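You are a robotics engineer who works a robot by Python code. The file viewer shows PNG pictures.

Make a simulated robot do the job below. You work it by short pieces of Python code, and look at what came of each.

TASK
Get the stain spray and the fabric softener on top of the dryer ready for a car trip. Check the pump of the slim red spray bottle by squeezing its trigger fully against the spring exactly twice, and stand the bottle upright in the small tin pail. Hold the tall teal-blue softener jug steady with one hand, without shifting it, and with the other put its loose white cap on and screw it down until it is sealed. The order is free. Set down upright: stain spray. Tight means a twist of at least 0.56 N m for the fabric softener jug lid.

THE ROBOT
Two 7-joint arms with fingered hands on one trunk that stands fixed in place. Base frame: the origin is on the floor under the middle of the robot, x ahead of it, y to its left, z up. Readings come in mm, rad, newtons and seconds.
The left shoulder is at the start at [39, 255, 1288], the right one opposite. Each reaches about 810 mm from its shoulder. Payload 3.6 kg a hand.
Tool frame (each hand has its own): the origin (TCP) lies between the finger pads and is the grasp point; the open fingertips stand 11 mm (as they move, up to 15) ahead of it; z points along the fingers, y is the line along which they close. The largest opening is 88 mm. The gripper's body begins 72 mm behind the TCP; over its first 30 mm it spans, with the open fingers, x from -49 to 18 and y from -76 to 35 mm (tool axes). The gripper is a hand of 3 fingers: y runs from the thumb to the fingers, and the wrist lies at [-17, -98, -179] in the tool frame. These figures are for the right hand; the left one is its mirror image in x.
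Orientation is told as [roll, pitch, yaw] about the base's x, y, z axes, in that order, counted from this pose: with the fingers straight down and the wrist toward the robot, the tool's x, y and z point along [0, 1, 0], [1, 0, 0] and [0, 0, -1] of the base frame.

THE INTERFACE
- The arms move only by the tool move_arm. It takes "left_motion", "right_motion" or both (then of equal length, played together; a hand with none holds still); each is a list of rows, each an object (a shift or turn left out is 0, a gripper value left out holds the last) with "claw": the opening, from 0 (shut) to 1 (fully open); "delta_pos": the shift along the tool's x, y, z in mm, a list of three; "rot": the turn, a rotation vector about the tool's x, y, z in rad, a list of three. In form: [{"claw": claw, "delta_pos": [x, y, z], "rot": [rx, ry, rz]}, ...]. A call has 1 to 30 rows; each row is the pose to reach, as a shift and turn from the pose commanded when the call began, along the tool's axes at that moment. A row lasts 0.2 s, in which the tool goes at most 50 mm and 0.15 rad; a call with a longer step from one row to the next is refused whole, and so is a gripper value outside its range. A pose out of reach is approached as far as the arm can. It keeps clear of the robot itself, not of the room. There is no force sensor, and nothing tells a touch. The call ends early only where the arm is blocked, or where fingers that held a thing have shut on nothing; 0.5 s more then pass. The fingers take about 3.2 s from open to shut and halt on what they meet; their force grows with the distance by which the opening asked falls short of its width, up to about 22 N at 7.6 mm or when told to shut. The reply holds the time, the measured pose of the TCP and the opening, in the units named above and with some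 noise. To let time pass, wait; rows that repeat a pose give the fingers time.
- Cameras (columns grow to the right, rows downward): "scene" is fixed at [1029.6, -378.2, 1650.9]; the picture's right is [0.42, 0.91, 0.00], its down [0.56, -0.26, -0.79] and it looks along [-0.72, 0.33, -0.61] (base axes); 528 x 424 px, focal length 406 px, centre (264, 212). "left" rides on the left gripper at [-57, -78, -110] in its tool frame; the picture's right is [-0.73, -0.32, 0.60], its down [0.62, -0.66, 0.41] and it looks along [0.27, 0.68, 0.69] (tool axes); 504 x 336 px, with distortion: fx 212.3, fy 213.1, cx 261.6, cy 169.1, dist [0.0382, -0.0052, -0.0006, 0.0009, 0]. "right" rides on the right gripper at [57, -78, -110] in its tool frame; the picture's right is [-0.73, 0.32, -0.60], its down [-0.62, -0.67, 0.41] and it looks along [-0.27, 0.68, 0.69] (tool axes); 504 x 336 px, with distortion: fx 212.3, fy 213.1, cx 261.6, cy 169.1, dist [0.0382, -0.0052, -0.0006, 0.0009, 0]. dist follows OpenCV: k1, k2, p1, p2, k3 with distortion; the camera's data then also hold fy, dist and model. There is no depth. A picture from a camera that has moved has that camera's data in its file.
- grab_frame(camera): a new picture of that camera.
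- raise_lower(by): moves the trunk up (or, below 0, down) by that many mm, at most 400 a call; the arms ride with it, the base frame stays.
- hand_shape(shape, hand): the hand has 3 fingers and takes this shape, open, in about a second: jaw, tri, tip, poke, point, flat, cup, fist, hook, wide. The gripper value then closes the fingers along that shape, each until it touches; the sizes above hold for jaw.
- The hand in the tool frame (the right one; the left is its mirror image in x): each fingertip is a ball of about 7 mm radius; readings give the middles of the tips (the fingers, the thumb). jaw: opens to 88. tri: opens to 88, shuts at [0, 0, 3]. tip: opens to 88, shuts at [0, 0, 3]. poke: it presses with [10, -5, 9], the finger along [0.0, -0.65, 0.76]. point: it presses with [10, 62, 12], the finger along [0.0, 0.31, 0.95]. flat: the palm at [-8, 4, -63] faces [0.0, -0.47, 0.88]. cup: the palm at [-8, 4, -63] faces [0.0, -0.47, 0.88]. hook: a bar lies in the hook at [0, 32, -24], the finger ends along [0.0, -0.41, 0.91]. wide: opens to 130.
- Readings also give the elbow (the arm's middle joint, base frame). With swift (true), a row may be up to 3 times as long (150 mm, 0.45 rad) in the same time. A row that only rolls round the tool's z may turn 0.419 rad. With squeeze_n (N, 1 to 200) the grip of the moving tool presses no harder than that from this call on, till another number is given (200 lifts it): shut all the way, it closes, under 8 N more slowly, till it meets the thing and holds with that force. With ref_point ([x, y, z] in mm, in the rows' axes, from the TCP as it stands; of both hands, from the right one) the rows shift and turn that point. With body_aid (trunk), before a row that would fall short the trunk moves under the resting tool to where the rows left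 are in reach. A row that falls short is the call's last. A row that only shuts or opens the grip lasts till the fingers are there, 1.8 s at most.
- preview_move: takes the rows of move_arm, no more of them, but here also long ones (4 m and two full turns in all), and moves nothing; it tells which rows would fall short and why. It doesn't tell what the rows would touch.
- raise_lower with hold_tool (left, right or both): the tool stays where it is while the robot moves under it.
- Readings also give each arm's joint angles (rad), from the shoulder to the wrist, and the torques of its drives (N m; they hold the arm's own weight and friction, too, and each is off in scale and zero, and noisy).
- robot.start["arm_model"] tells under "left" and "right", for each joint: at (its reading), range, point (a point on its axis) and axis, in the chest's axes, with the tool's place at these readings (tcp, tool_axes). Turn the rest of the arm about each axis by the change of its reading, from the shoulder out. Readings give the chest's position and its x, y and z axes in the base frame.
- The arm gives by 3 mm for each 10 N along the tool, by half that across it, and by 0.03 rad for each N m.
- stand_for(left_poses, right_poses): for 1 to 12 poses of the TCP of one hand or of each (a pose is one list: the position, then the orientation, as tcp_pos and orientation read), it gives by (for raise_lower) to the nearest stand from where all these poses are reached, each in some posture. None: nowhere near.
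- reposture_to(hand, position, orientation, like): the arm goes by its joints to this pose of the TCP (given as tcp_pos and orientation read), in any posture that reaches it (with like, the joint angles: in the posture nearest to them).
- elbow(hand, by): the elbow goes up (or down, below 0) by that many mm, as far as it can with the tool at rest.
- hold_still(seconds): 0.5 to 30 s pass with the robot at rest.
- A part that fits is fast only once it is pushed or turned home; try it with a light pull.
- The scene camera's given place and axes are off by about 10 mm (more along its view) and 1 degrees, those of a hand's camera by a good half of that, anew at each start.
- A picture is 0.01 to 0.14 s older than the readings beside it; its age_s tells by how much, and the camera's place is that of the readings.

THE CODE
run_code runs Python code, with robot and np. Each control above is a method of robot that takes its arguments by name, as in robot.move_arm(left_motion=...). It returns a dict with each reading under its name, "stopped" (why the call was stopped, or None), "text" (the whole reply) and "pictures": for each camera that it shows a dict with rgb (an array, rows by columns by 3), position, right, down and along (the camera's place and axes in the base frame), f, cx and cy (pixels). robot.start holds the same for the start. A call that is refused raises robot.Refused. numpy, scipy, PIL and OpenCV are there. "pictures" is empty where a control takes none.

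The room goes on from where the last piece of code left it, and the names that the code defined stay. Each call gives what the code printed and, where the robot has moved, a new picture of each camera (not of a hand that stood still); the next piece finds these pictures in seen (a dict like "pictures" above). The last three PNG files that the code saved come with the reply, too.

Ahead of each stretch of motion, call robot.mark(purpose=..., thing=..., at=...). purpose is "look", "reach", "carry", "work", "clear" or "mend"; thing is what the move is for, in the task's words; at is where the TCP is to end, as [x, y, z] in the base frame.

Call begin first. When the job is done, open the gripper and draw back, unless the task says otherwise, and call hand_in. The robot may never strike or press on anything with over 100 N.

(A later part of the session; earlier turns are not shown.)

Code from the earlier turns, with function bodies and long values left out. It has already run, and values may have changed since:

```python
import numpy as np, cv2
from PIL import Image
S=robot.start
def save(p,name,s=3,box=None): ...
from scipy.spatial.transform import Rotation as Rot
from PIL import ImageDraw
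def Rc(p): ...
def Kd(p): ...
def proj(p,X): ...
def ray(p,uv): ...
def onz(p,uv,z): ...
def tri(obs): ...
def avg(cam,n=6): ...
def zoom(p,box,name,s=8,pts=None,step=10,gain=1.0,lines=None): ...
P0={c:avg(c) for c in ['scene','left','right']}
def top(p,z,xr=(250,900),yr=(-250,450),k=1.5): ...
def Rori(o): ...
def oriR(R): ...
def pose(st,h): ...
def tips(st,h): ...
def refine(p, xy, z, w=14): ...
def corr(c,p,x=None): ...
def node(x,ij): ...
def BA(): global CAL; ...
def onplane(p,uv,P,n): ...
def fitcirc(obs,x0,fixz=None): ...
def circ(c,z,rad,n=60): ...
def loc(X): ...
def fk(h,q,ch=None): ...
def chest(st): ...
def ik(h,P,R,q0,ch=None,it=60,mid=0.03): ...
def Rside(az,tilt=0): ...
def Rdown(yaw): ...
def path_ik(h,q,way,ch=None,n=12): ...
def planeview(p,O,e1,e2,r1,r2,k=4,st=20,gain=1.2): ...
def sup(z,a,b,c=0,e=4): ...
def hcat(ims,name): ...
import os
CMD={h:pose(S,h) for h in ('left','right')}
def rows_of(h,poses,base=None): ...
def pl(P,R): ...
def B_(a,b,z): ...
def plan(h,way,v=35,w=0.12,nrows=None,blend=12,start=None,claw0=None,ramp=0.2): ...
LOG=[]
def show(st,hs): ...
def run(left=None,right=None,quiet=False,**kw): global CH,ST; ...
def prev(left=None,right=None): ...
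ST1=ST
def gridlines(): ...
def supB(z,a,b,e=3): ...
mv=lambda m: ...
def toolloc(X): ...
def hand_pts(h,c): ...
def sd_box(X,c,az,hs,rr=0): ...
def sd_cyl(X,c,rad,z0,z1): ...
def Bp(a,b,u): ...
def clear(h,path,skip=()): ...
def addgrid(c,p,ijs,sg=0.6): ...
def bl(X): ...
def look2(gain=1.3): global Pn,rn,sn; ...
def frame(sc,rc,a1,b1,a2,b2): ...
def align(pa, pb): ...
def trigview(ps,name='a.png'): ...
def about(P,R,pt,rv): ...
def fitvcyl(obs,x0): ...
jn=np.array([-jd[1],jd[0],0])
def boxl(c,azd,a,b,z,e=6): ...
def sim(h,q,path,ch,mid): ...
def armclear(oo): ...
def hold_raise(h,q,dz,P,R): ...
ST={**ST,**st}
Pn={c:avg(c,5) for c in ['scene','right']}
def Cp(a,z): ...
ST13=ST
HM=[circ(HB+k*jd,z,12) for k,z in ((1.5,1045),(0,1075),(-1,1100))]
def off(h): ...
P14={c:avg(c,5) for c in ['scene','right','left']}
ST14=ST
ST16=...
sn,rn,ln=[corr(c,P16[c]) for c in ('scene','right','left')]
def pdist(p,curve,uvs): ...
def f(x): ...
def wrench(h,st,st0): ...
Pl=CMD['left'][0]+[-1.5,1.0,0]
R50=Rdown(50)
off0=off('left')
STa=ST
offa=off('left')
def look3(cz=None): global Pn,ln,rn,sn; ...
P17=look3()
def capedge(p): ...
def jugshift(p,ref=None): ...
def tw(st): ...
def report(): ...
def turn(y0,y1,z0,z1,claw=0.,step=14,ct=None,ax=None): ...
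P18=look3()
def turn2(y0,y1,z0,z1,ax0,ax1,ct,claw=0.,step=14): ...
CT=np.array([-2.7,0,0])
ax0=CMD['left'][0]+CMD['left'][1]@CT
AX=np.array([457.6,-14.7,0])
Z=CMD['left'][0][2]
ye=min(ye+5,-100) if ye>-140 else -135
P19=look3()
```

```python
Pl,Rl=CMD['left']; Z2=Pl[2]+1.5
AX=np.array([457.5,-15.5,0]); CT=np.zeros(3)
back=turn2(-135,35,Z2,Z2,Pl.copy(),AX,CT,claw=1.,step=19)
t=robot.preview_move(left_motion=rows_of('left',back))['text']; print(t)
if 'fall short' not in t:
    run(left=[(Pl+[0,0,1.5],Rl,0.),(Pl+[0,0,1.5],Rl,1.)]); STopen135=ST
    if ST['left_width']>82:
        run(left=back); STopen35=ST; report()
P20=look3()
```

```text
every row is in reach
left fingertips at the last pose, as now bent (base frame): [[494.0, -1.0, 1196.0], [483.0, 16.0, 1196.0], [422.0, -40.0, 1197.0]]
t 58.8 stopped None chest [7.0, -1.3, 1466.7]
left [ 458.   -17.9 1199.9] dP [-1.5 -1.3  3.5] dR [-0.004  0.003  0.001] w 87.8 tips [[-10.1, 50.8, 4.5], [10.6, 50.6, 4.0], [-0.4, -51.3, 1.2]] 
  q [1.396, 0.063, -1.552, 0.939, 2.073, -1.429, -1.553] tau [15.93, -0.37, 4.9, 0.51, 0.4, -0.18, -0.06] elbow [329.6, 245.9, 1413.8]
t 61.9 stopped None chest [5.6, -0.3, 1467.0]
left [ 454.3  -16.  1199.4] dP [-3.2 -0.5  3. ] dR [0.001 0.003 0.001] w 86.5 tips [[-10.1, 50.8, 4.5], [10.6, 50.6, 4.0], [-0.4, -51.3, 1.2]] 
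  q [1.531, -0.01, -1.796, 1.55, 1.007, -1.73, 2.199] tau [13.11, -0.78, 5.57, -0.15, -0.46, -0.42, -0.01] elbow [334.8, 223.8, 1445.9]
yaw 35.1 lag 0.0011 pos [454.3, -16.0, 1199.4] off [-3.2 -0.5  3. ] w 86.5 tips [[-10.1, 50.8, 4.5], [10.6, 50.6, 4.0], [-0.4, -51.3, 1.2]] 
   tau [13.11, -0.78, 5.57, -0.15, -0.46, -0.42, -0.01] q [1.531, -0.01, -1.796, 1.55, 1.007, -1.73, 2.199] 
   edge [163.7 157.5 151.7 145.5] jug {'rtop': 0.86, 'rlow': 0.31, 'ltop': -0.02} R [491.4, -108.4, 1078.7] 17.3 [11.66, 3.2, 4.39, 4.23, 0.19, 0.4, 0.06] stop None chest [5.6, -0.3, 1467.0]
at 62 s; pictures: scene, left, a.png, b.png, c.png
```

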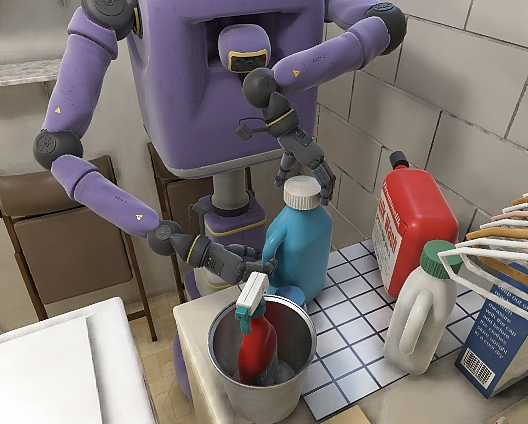

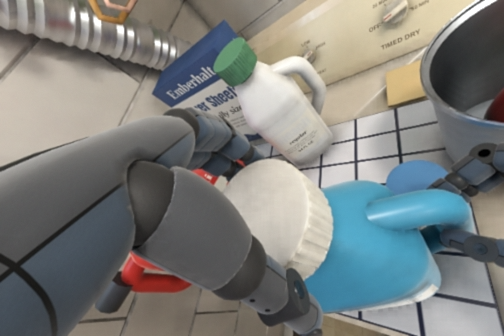

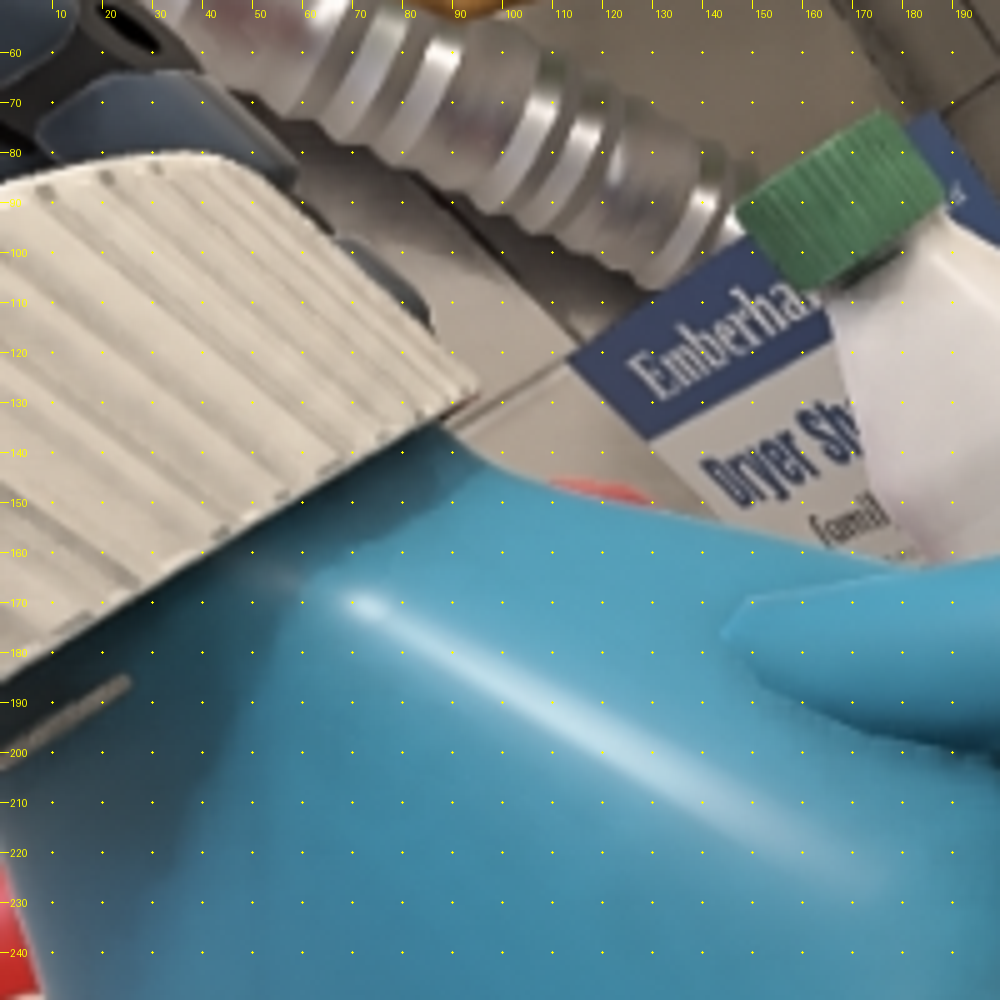

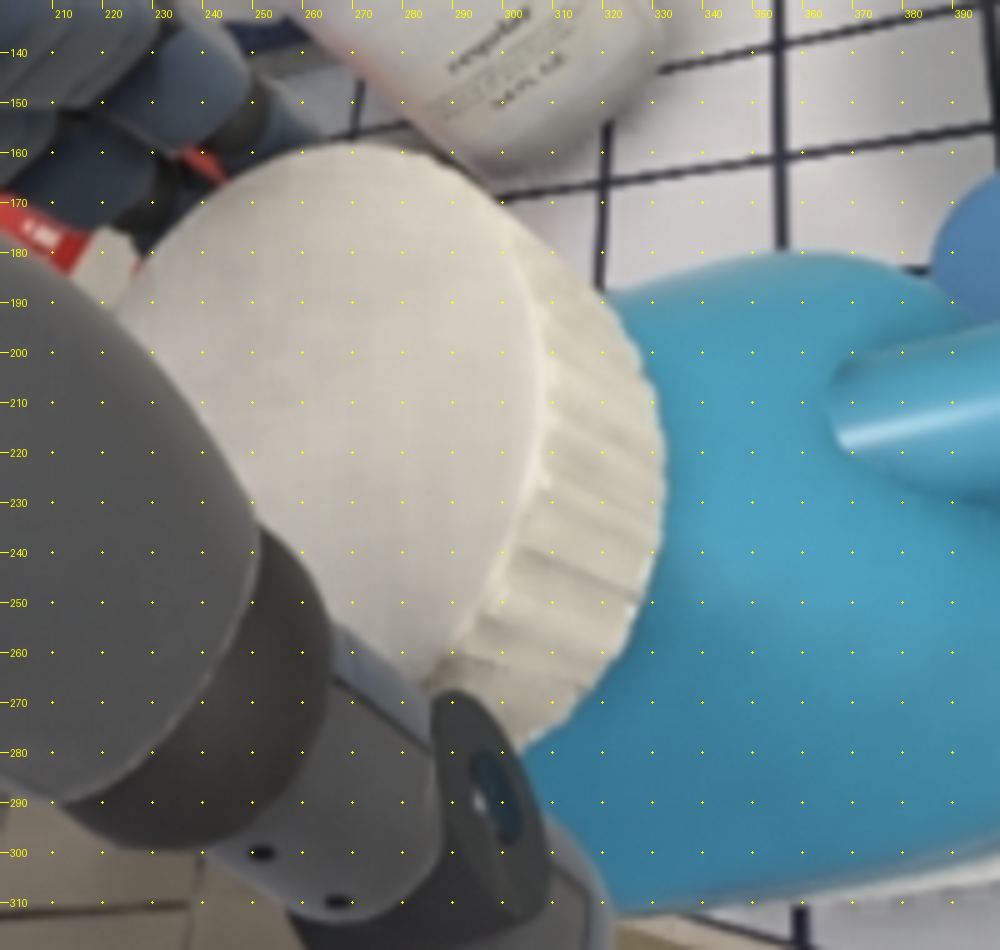

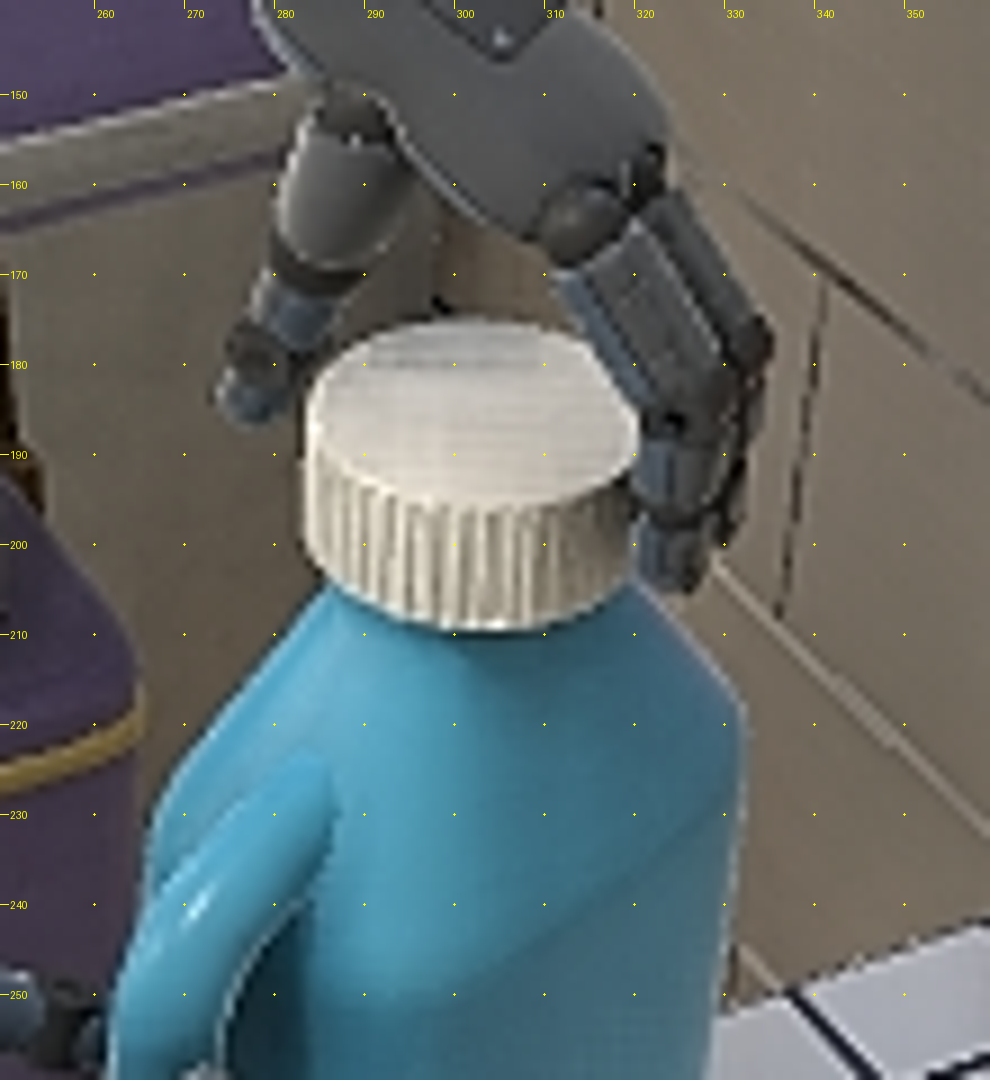

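```python
A0=np.array([458.7,-14.8,Z2]); AX=np.array([457.2,-15.2,0])
run(left=[(A0,Rdown(35),0.93),(A0,Rdown(35),0.)],quiet=True); report()
YAW=-35; Z=Z2-1
run(left=turn2(35,YAW,Z2,Z,A0,AX,CT),quiet=True); report()
RIB=[(YAW,avg('right',3),avg('left',3))]
while YAW>-125 and ST['left_joint torques'][6]>-0.36 and tw(ST)<0.014 and not ST['stopped']:
    run(left=turn(YAW,YAW-20,Z,Z-0.22,step=13),quiet=True); YAW-=20; Z-=0.22; report(); RIB.append((YAW,avg('right',3),avg('left',3)))
P21=look3()
```

```text
yaw 35.1 lag 0.0011 pos [456.5, -16.2, 1200.0] off [-2.2 -1.4  3.6] w 69.4 tips [[-10.3, 39.4, 2.9], [10.5, 40.4, 3.2], [-1.3, -40.4, 2.6]] 
   tau [12.92, -0.21, 5.01, -0.27, -0.55, -0.47, -0.02] q [1.531, -0.01, -1.796, 1.545, 1.009, -1.726, 2.194] 
   edge [163.7 157.5 151.7 145.5] jug {'rtop': 0.97, 'rlow': 0.27, 'ltop': -0.11} R [491.6, -108.5, 1078.8] 17.0 [11.61, 3.22, 4.62, 4.35, 0.27, 0.29, 0.12] stop None chest [5.6, -0.3, 1467.0]
yaw -34.0 lag 0.0178 pos [455.8, -15.5, 1198.1] off [-1.4 -0.3  2.7] w 70.2 tips [[-10.1, 39.8, 3.8], [9.8, 39.9, 3.5], [-2.5, -41.3, 2.6]] 
   tau [12.53, -1.45, 6.11, 0.72, -0.5, 0.45, -0.26] q [1.639, 0.3, -1.925, 1.794, 0.916, -0.904, 1.211] 
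   edge [166.4 160.3 154.  147.8] jug {'rtop': 1.1, 'rlow': 0.16, 'ltop': -0.02} R [490.5, -108.5, 1078.6] 16.5 [10.76, 2.15, 4.51, 3.48, 0.29, 0.17, 0.09] stop None chest [6.5, -0.5, 1467.4]
at 66 s; pictures: scene, left, a.png, b.png, c.png
```

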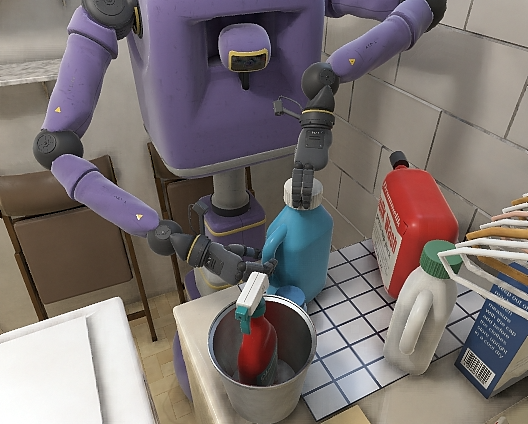

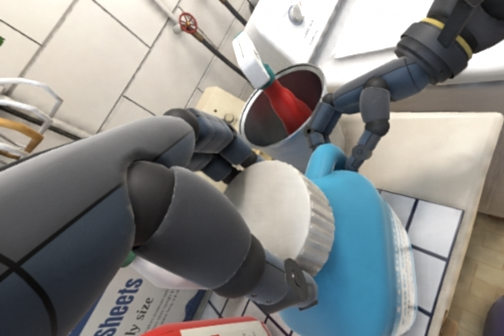

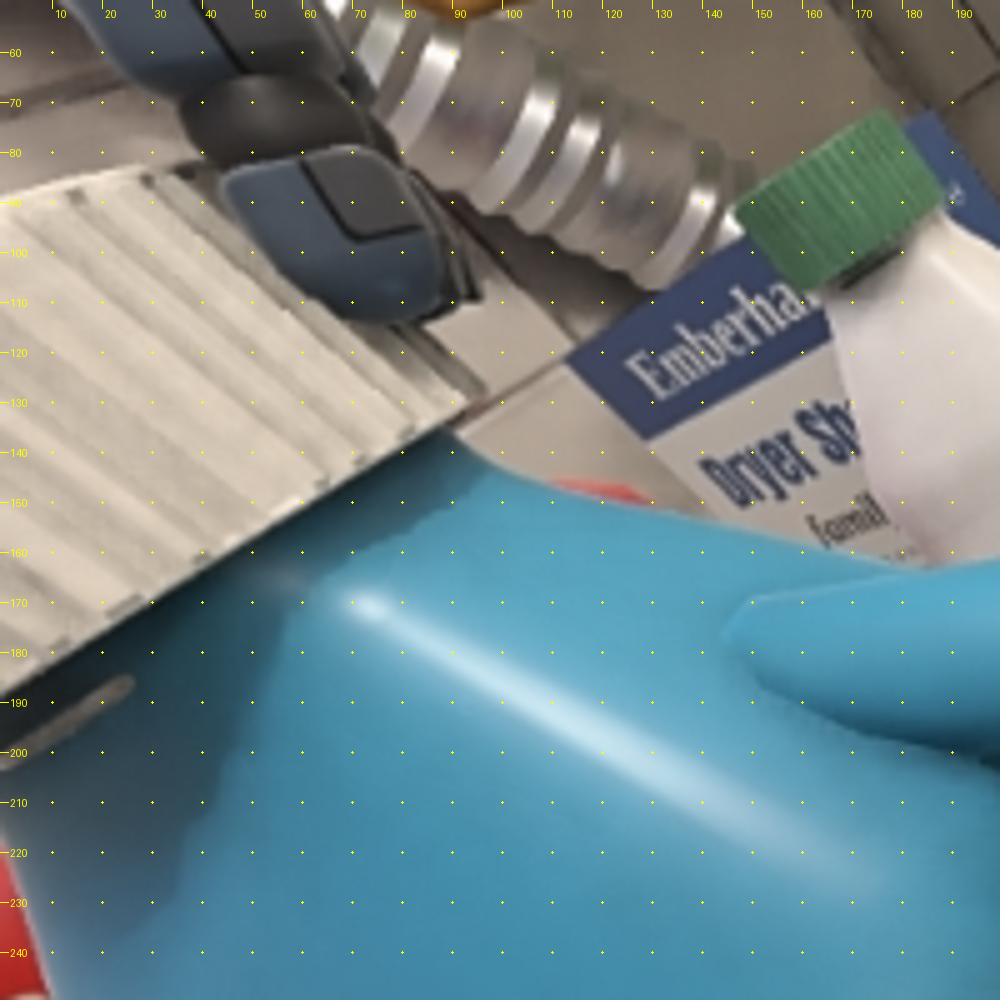

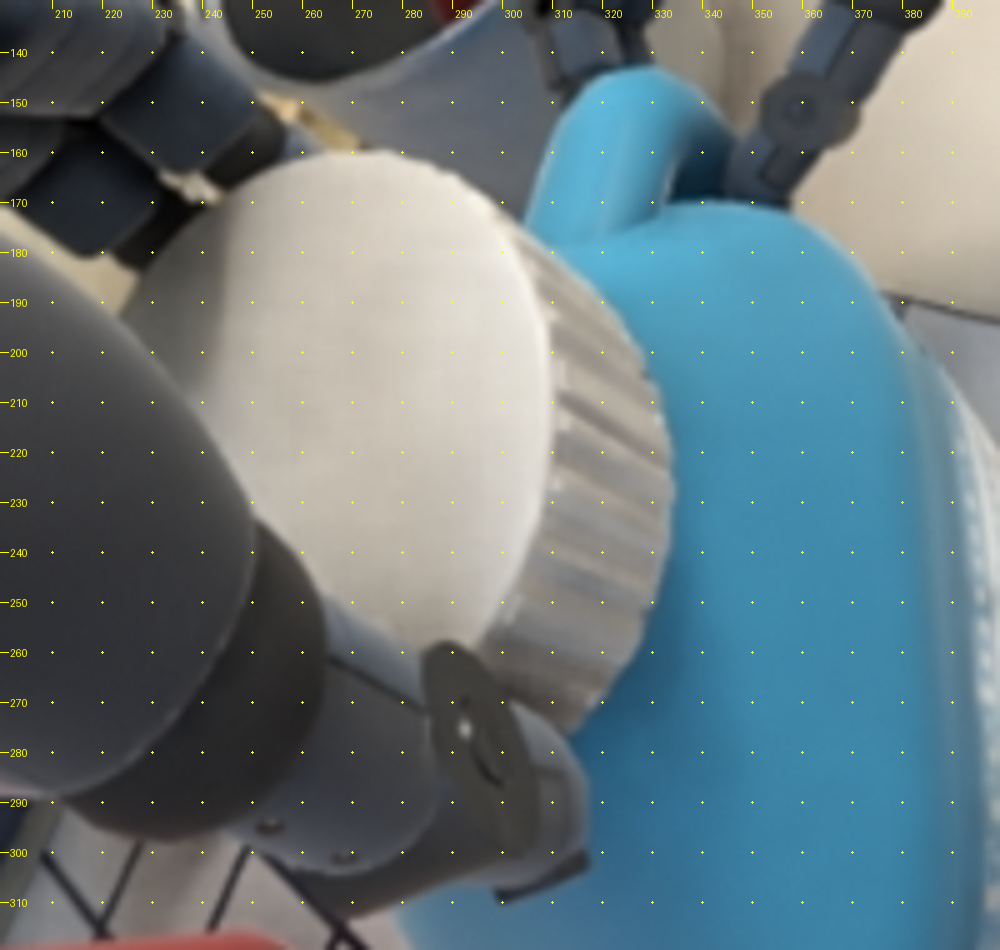

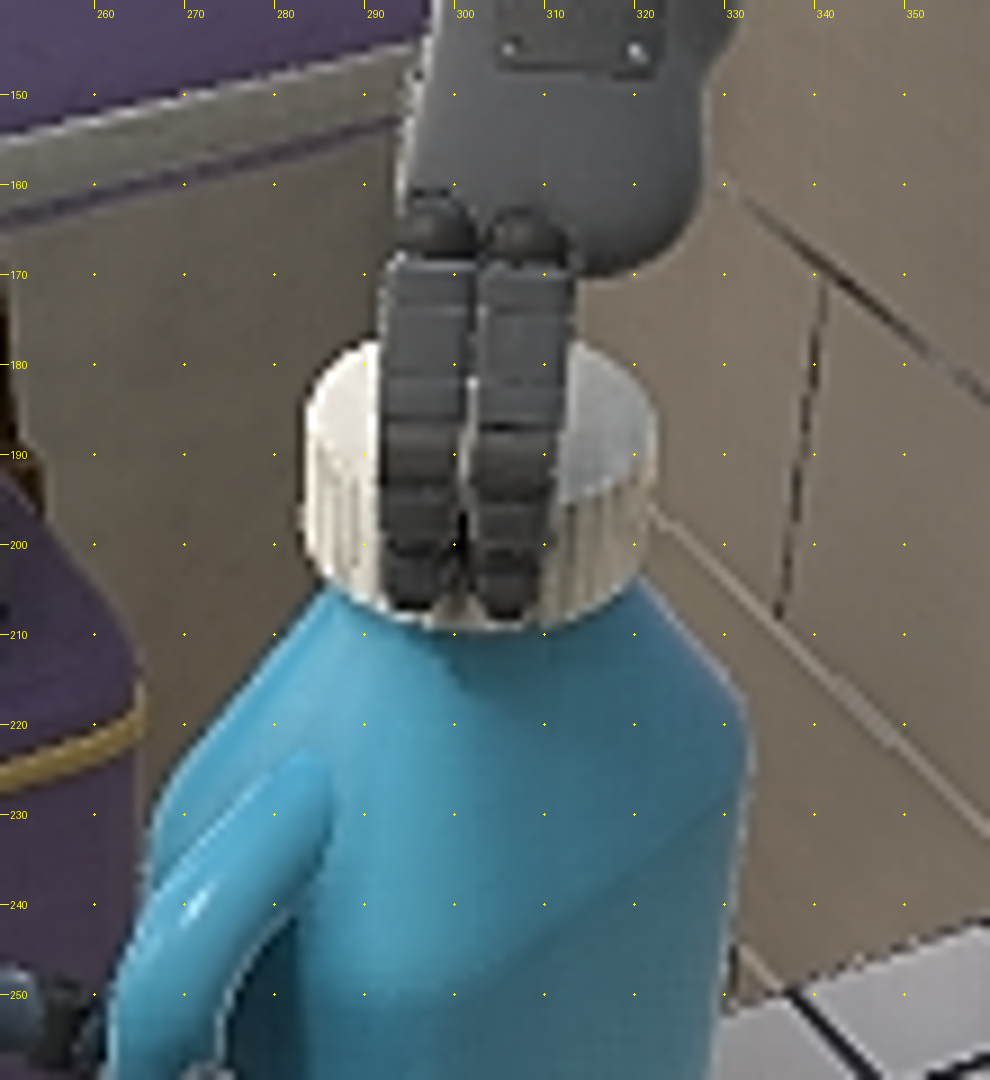

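```python
def regr(h,st):
    p,RR,pts,axs=fk(h,np.array(st[h+'_joint angles']),chest(st)); up=np.array([0,0,9.81])
    def col(X,n): return np.array([axs[i]@np.cross((X-pts[i])/1000,up) if i<n else 0 for i in range(7)])
    cols=[col(pts[3],3),col(pts[5],5)]+[np.array([axs[i]@np.cross(RR[:,k]*0.1,up) for i in range(7)]) for k in range(3)]
    return np.hstack([np.array(cols).T,np.eye(7)]),np.vstack([np.cross(axs,p-pts).T/1000,axs.T])
sg=np.array([.5,.4,.25,.25,.07,.07,.025])
free=[S,ST1,ST13,ST14,ST16,STa,STopen135,STopen35]
Am=np.vstack([regr('left',x)[0]/sg[:,None] for x in free]+[np.hstack([np.zeros((7,5)),np.diag(1/(2*sg))])]); bm=np.r_[np.concatenate([np.array(x['left_joint torques'])/sg for x in free]),np.zeros(7)]
GP=np.linalg.lstsq(Am,bm,rcond=None)[0]; print(GP,'rms',np.sqrt(np.mean((Am@GP-bm)**2)))
def wr(st):
    Y,Jm=regr('left',st); M=Jm.T/sg[:,None]; w=np.linalg.lstsq(M,(np.array(st['left_joint torques'])-Y@GP)/sg,rcond=None)[0]
    return w.round(2),round(float(np.sqrt(np.linalg.inv(M.T@M)[5,5])),2)
for x in LOG[-8:]: print(round(np.degrees(x['left_orientation'][2])),wr(x))
def unwrap(p):
    pc=corr('right',p); th=np.radians(np.arange(-125,-35,0.1)); zs=np.arange(1208,1172,-0.2); T,Zz=np.meshgrid(th,zs)
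    uv=proj(pc,np.stack([458.5+35.3*np.cos(T).ravel(),-14.3+35.3*np.sin(T).ravel(),Zz.ravel()],1))
    return cv2.remap(np.asarray(p['rgb'],np.float32),uv[:,0].reshape(T.shape).astype(np.float32),uv[:,1].reshape(T.shape).astype(np.float32),cv2.INTER_CUBIC)
def ribs(name='a.png'):
    im=Image.fromarray(np.clip((np.vstack([unwrap(p) for y,p,_ in RIB])-90)*1.8,0,255).astype(np.uint8)); D=ImageDraw.Draw(im)
    for k,(y,_,_) in enumerate(RIB):
        D.text((5,180*k+5),str(y),fill='red')
        for a in range(0,900,50): D.line([(a,180*k+165),(a,180*k+180)],fill='yellow')
    im.save(name)
for k in range(2):
    run(left=turn(YAW,YAW-7,Z,Z-0.08,step=4),quiet=True); YAW-=7; Z-=0.08; report(); print('   wrench',wr(ST)); RIB.append((YAW,avg('right',3),avg('left',3)))
    if wr(ST)[0][5]<-0.9 or ST['stopped']: break
P22=look3(); ribs('d.png')
```

```text
[ 2.492  1.676 -0.058  0.488  9.911 -0.145  0.033 -0.05  -0.01  -0.1   -0.106 -0.065] rms 0.617228514587206
50 (array([-0.51, -1.56, -0.28,  0.1 , -0.15,  0.02]), 0.19)
50 (array([ 1.75, -2.58, -4.32,  0.11,  0.3 ,  0.12]), 0.19)
-50 (array([ 3.41, -1.47, -4.6 ,  0.08,  0.44, -0.34]), 0.12)
-135 (array([ 4.79, -6.31, -6.2 ,  0.57,  0.84, -0.64]), 0.27)
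-135 (array([ 0.84,  0.38,  0.45, -0.01,  0.14, -0.07]), 0.27)
35 (array([ 0.45, -2.38, -0.38,  0.47,  0.09,  0.3 ]), 0.18)
35 (array([ 0.64, -0.87, -1.57,  0.32, -0.1 ,  0.16]), 0.17)
-34 (array([-1.3 , -2.95, -1.35,  0.22, -0.28, -0.1 ]), 0.1)
yaw -40.7 lag 0.023 pos [456.9, -14.7, 1199.0] off [-0.3  0.5  3.7] w 69.2 tips [[-10.1, 39.8, 3.8], [9.8, 39.9, 3.5], [-2.5, -41.3, 2.6]] 
   tau [12.71, -1.57, 6.2, 1.73, -0.29, 1.1, -0.36] q [1.646, 0.318, -1.937, 1.775, 0.969, -0.812, 1.063] 
   edge [166.6 160.3 154.1 147.8] jug {'rtop': 1.73, 'rlow': 1.32, 'ltop': -0.18} R [490.0, -109.0, 1078.6] 16.1 [11.49, 1.76, 4.3, 4.05, 0.22, 0.11, 0.07] stop None chest [6.4, -0.5, 1467.4]
   wrench (array([-3.46, -0.61, -0.79, -0.54, -0.28, -0.58]), 0.1)
yaw -47.4 lag 0.0282 pos [458.2, -13.9, 1199.1] off [1.  1.3 3.9] w 69.7 tips [[-10.1, 39.8, 3.8], [9.8, 39.9, 3.5], [-2.5, -41.3, 2.6]] 
   tau [12.35, -2.38, 6.38, 2.47, -0.06, 1.35, -0.48] q [1.656, 0.33, -1.951, 1.747, 1.061, -0.716, 0.885] 
   edge [166.  160.  153.5 147.6] jug {'rtop': 3.05, 'rlow': 3.11, 'ltop': -0.5} R [490.4, -110.2, 1078.5] 16.7 [13.06, 1.82, 4.89, 3.51, 0.22, 0.01, 0.11] stop None chest [6.3, -0.5, 1467.4]
   wrench (array([-4.64, -1.48, -0.66, -0.42, -0.21, -0.75]), 0.11)
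at 68 s; pictures: scene, left, b.png, c.png, d.png
```

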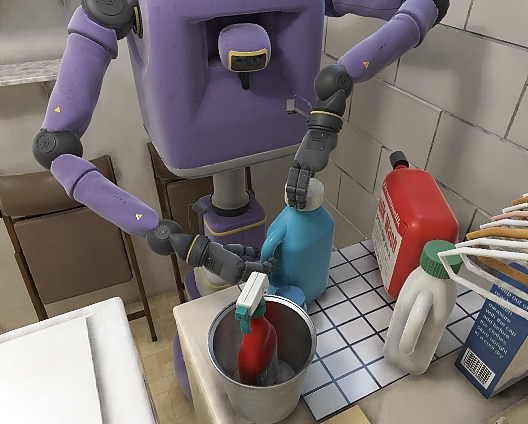

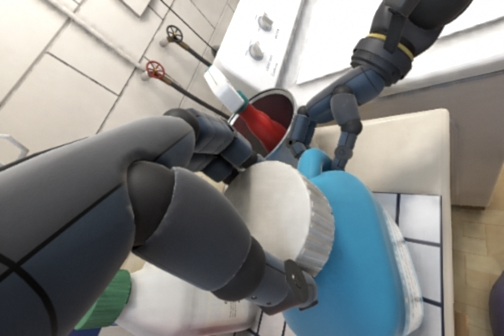

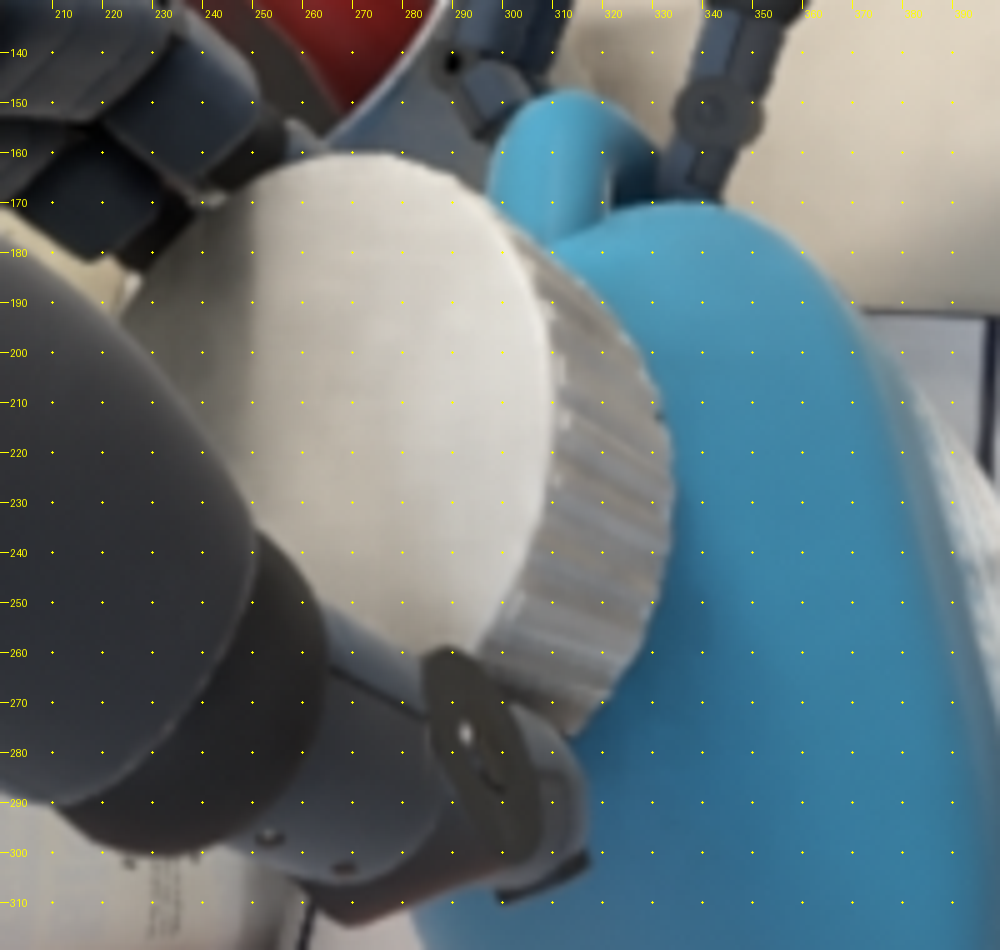

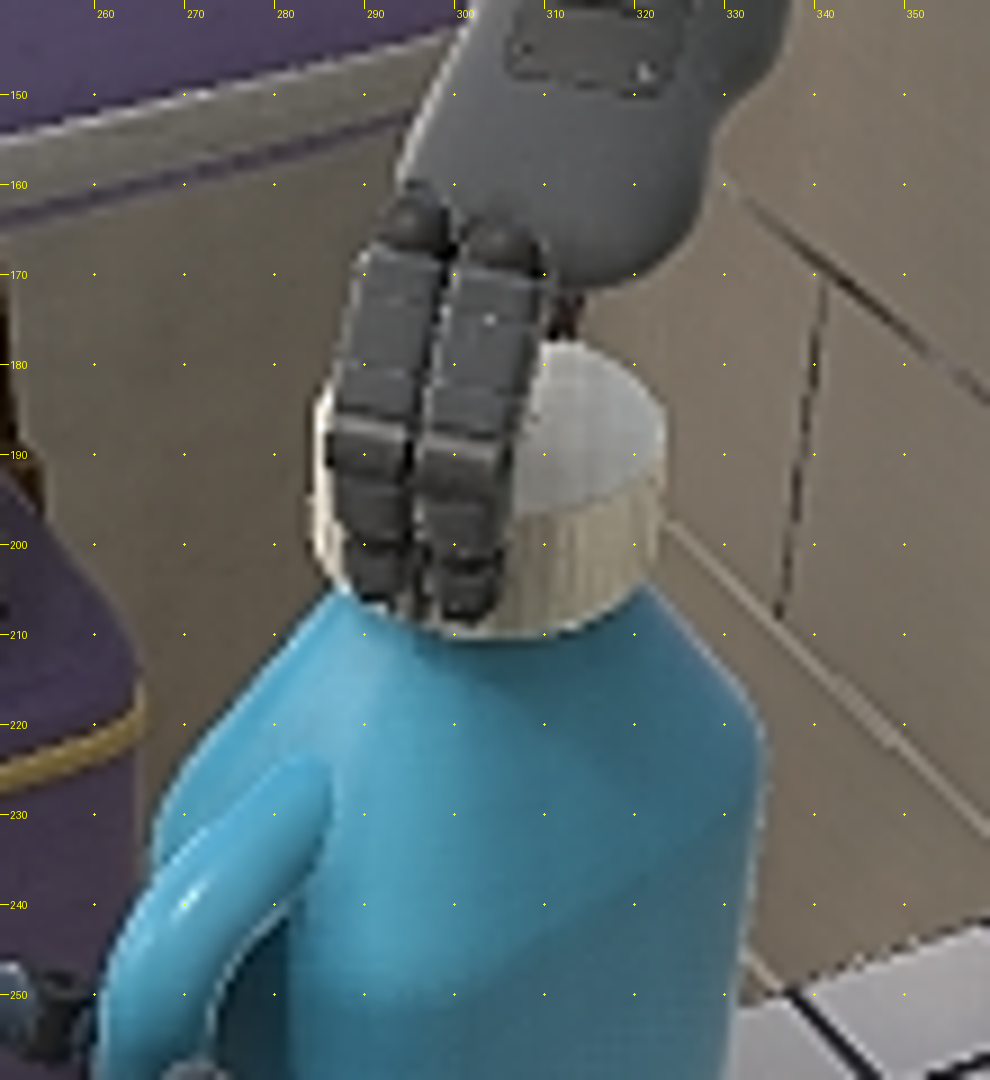

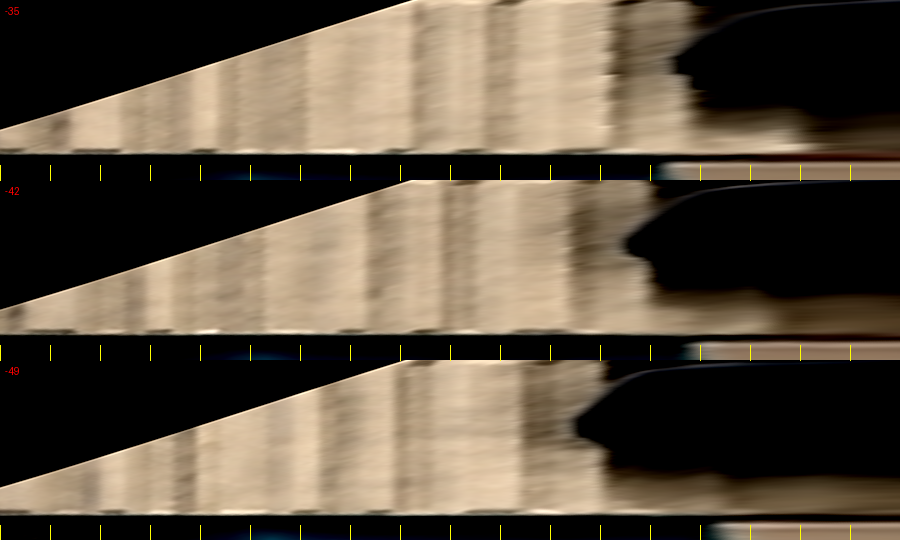

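```python
def tealmask(q):
    a=np.asarray(q['rgb'],np.float32); return (a[...,2]+a[...,1]-2*a[...,0])/(a.sum(2)+10)
def edges(q,rows,u0,u1):
    m=tealmask(q); out=[]
    for v in rows:
        us=np.arange(u0,u1,1 if u1>u0 else -1); r_=m[v,us]; th=0.5*r_[:3].mean(); i=np.argmax(r_<th); out.append(us[i-1]+(us[i]-us[i-1])*(r_[i-1]-th)/(r_[i-1]-r_[i]+1e-9))
    return np.array(out)
def jug_edges(q): return np.r_[edges(q,(212,225,240,255,270,280),312,342),edges(q,(288,293),308,335),edges(q,(212,218,224),290,255)]
e0=jug_edges(P0['scene'])
for nm,q in (('held',P14),('seated',P17),('-50',P18),('-135',P19),('open',P20),('-35',P21),('now',P22)): print(nm,(jug_edges(q['scene'])-e0).round(1))
def jugmodel(c=(458,-14.1),a=-67.3): return [boxl(c,a,69,48.5,z,3.6) for z in (924,1105)]
ims=[]
for q in (P18,P21,P22):
    pc=corr('left',q['left']); zoom(pc,(270,110,450,336),'t.png',4,lines=[proj(pc,m) for m in jugmodel()+HM[1:]+gridlines()[:2]+gridlines()[8:10]]); ims.append(Image.open('t.png').copy())
os.remove('t.png'); hcat(ims,'a.png')
d_=np.stack([np.asarray(P0['scene']['rgb']).mean(2),np.asarray(P22['scene']['rgb']).mean(2),np.asarray(P22['scene']['rgb']).mean(2)],2)
zoom({'rgb':d_},(250,170,350,320),'b.png',7,gain=1.5)
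```

```text
held [ 0.2  0.2  0.3  0.1  0.2  0.1 -0.5 -0.   0.3 -1.  -0.1]
seated [-0.7 -0.1  0.1 -0.   0.2  0.4 -0.  -0.1 -0.  -0.9 -1.1]
-50 [ 0.7  1.8  1.5  1.   1.1  0.9  0.7  0.6  1.  -0.1 -0.2]
-135 [-0.2  0.8  0.8  0.4  0.5  0.8  0.7  0.4  0.2 -0.8  0.1]
open [-0.1  0.8  0.9  0.6  0.7  0.9  0.6  1.   0.7 -0.1 -0.1]
-35 [ 0.5  1.2  1.1  0.9  1.1  1.   0.5  0.6  0.6 -0.2 -0.1]
now [ 1.   3.1  2.9  2.4  2.5  2.5  2.9  4.   1.  -0.1  0.3]
at 68 s; pictures: b.png
```

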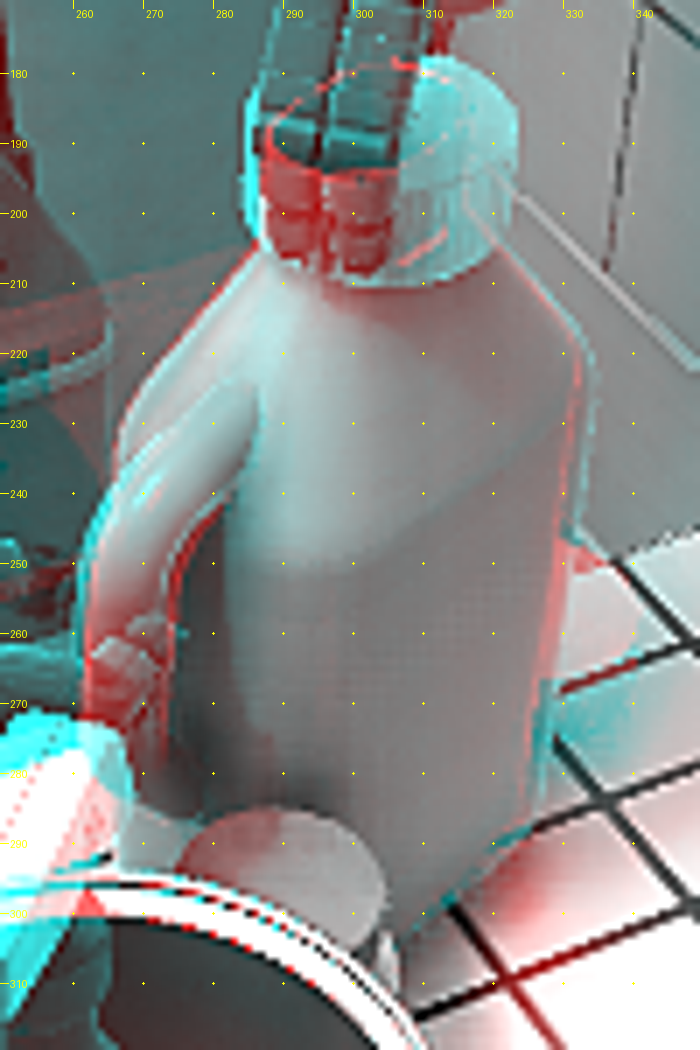

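```python
AX2=AX+[-4,-2.3,0]
pl_=turn2(YAW,YAW-4,Z,Z-0.05,AX,AX2,CT,step=1.3)
Pr,Rr=CMD['right']; N=len(pl_)
pr_=[(Pr+2.5*jn*(k+1)/N,Rr,0.) for k in range(N)]
run(left=pl_,right=pr_,quiet=True); YAW-=4; AX=AX2; report(); print('   wrench',wr(ST)); RIB.append((YAW,avg('right',3),avg('left',3))); STtight=ST
P23=look3(); ribs('d.png'); print((jug_edges(P23['scene'])-e0).round(1))
```

```text
yaw -50.9 lag 0.036 pos [455.8, -14.5, 1198.4] off [2.6 3.  3.2] w 69.7 tips [[-10.2, 39.2, 4.4], [10.0, 39.2, 3.3], [-1.3, -43.2, 2.2]] 
   tau [11.5, -5.13, 5.89, 3.97, 0.62, 1.7, -0.63] q [1.656, 0.328, -1.969, 1.733, 1.098, -0.667, 0.803] 
   edge [166.2 159.7 153.7 148. ] jug {'rtop': 2.9, 'rlow': 3.13, 'ltop': -0.54} R [491.4, -108.3, 1078.3] 16.5 [13.51, 1.26, 5.03, 2.77, 0.32, -0.77, 0.06] stop None chest [5.8, -0.7, 1471.3]
   wrench (array([-4.62, -6.14, -2.25,  0.29,  0.8 , -1.31]), 0.12)
[ 1.5  2.9  2.7  2.3  2.6  2.7  3.   2.6  1.  -0.1 -0.2]
at 70 s; pictures: scene, left, b.png, c.png, d.png
```

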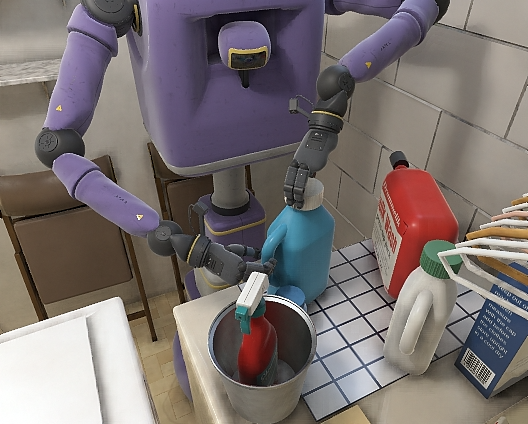

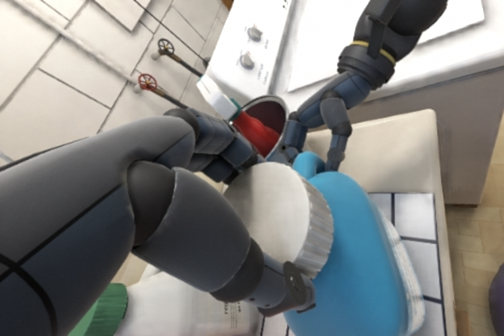

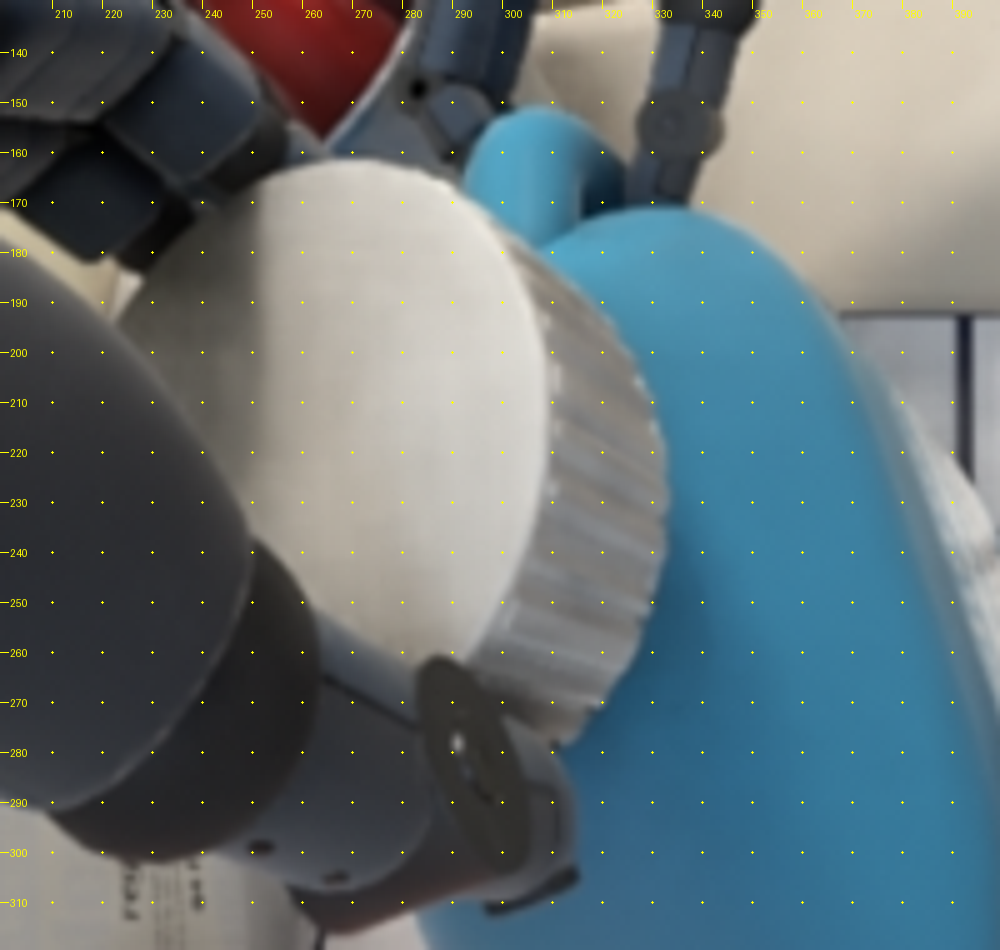

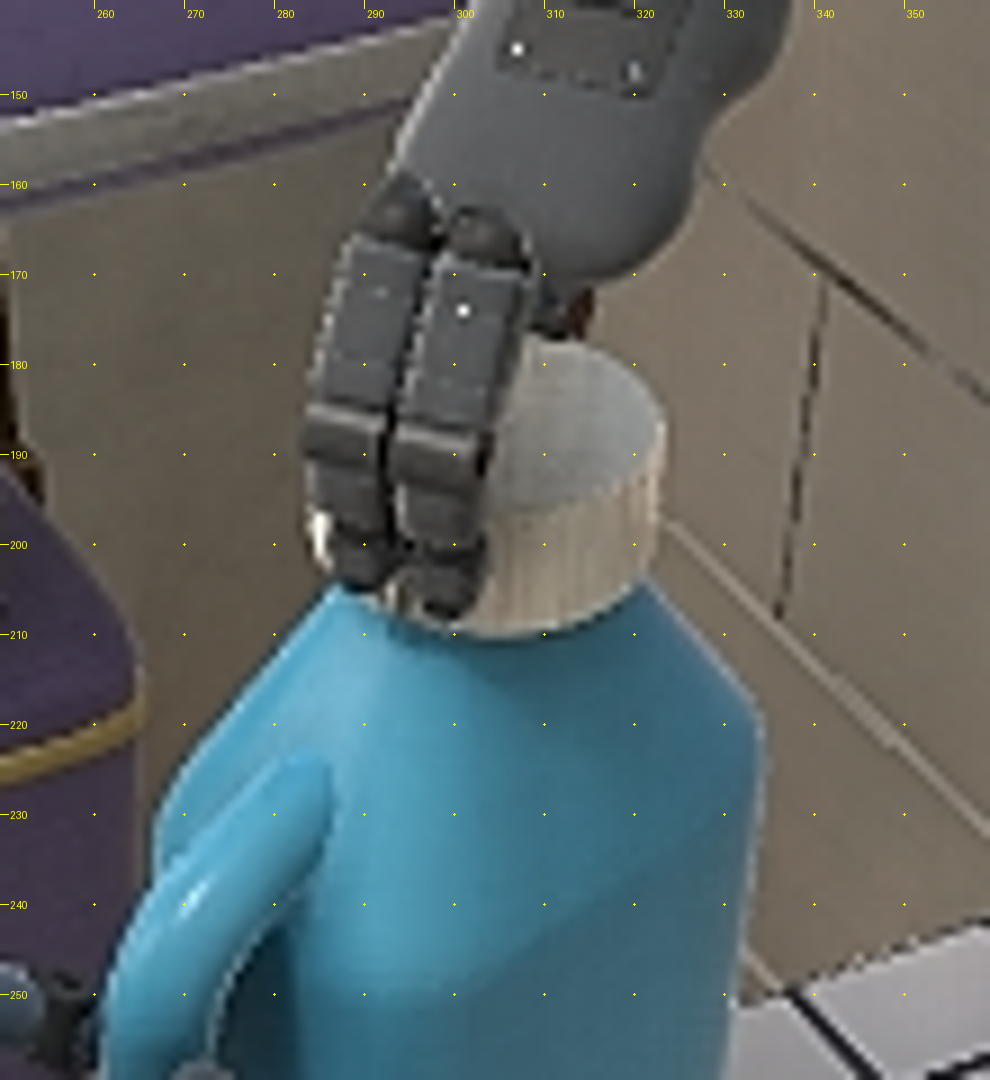

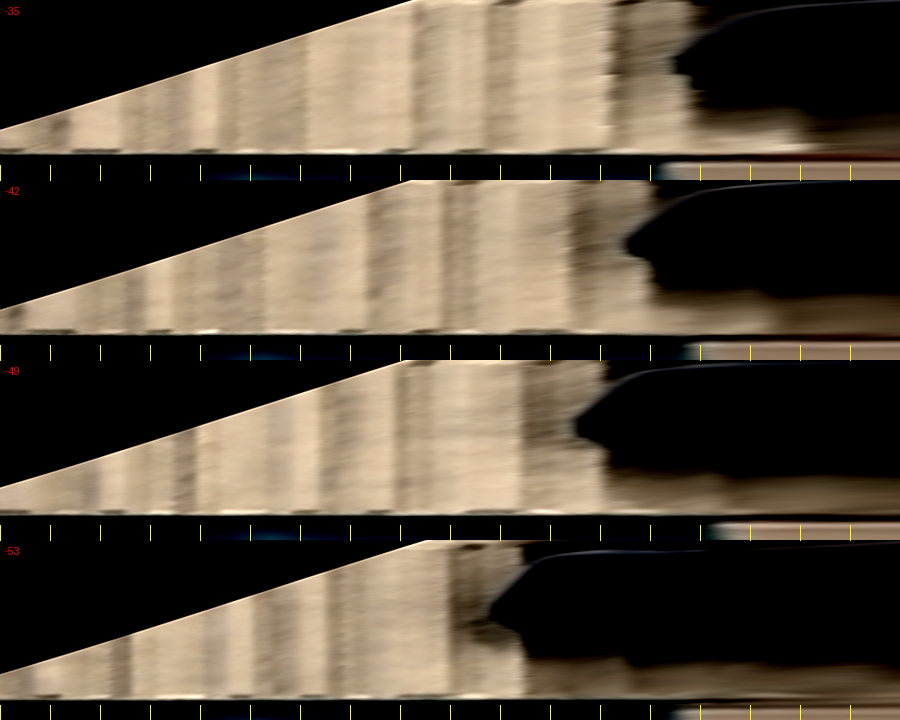

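```python
Pl,Rl=CMD['left']; Pr,Rr=CMD['right']
Lend=np.array([415,60,1310.]); Rend=np.array([440,-205,1140.])
pl_=plan('left',[(Pl+[3,2,50],Rl,1),(Lend,Rdown(-40),1)],v=25,claw0=1.,start=(Pl+[3,2,0],Rl))
pr_=plan('right',[(Pr-22*Rr[:,2]+[-3,0,6],Rr,0.6),(Pr+[-14,-55,42],Rside(84,20),0.75),(Rend,Rside(82,20),1)],claw0=0.55,nrows=len(pl_))
clear('right',pr_); prev(left=pl_,right=pr_)
robot.mark(purpose='clear',thing='white cap of the fabric softener jug',at=Lend.tolist())
run(left=[(Pl,Rl,0.86),(Pl+[3,2,0],Rl,0.92),(Pl+[3,2,0],Rl,1.)],quiet=True); report(); print('   wrench',wr(ST)); RIB.append(('open',avg('right',3),None))
print('twist from lag difference',(0.036-tw(ST))/0.03)
ribs('d.png')
if ST['left_width']>82 and (0.036-tw(ST))/0.03>0.7:
    robot.mark(purpose='clear',thing='fabric softener jug',at=Rend.tolist())
    run(right=[(Pr,Rr,0.55)])
    if ST['right_width']>40: run(left=pl_,right=pr_)
```

```text
{'head': (59.9, 3, 3), 'tail': (55.5, 2, 3), 'pail': (14.9, 0, 11), 'jug': (12.9, 0, 16), 'jugsh': (40.2, 0, 16), 'handle': (9.8, 0, 16), 'jar': (43.3, 0, 8)}
every row is in reach
left fingertips at the last pose, as now bent (base frame): [[436.0, 27.0, 1309.0], [449.0, 42.0, 1309.0], [379.0, 86.0, 1310.0]]
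right fingertips at the last pose, as now bent (base frame): [[455.0, -201.0, 1149.0], [454.0, -208.0, 1130.0], [420.0, -200.0, 1141.0]]
yaw -52.8 lag 0.003 pos [454.8, -14.8, 1198.3] off [-1.4  0.7  3.1] w 81.2 tips [[-10.6, 51.5, 3.6], [10.0, 50.2, 3.9], [0.5, -51.2, 1.1]] 
   tau [13.72, 0.55, 6.04, -0.25, -0.29, 0.29, -0.02] q [1.66, 0.328, -1.974, 1.723, 1.143, -0.641, 0.742] 
   edge [166.4 160.4 154.2 148.5] jug {'rtop': 0.82, 'rlow': -0.27, 'ltop': -0.85} R [493.3, -108.0, 1077.1] 15.8 [9.26, 3.6, 3.36, 3.09, 0.01, 0.06, -0.02] stop None chest [5.2, -1.5, 1472.5]
   wrench (array([-1.05,  1.22,  0.41, -0.2 , -0.24,  0.08]), 0.12)
twist from lag difference 1.0999999999999999
at 71 s; pictures: scene, right, left, d.png
```

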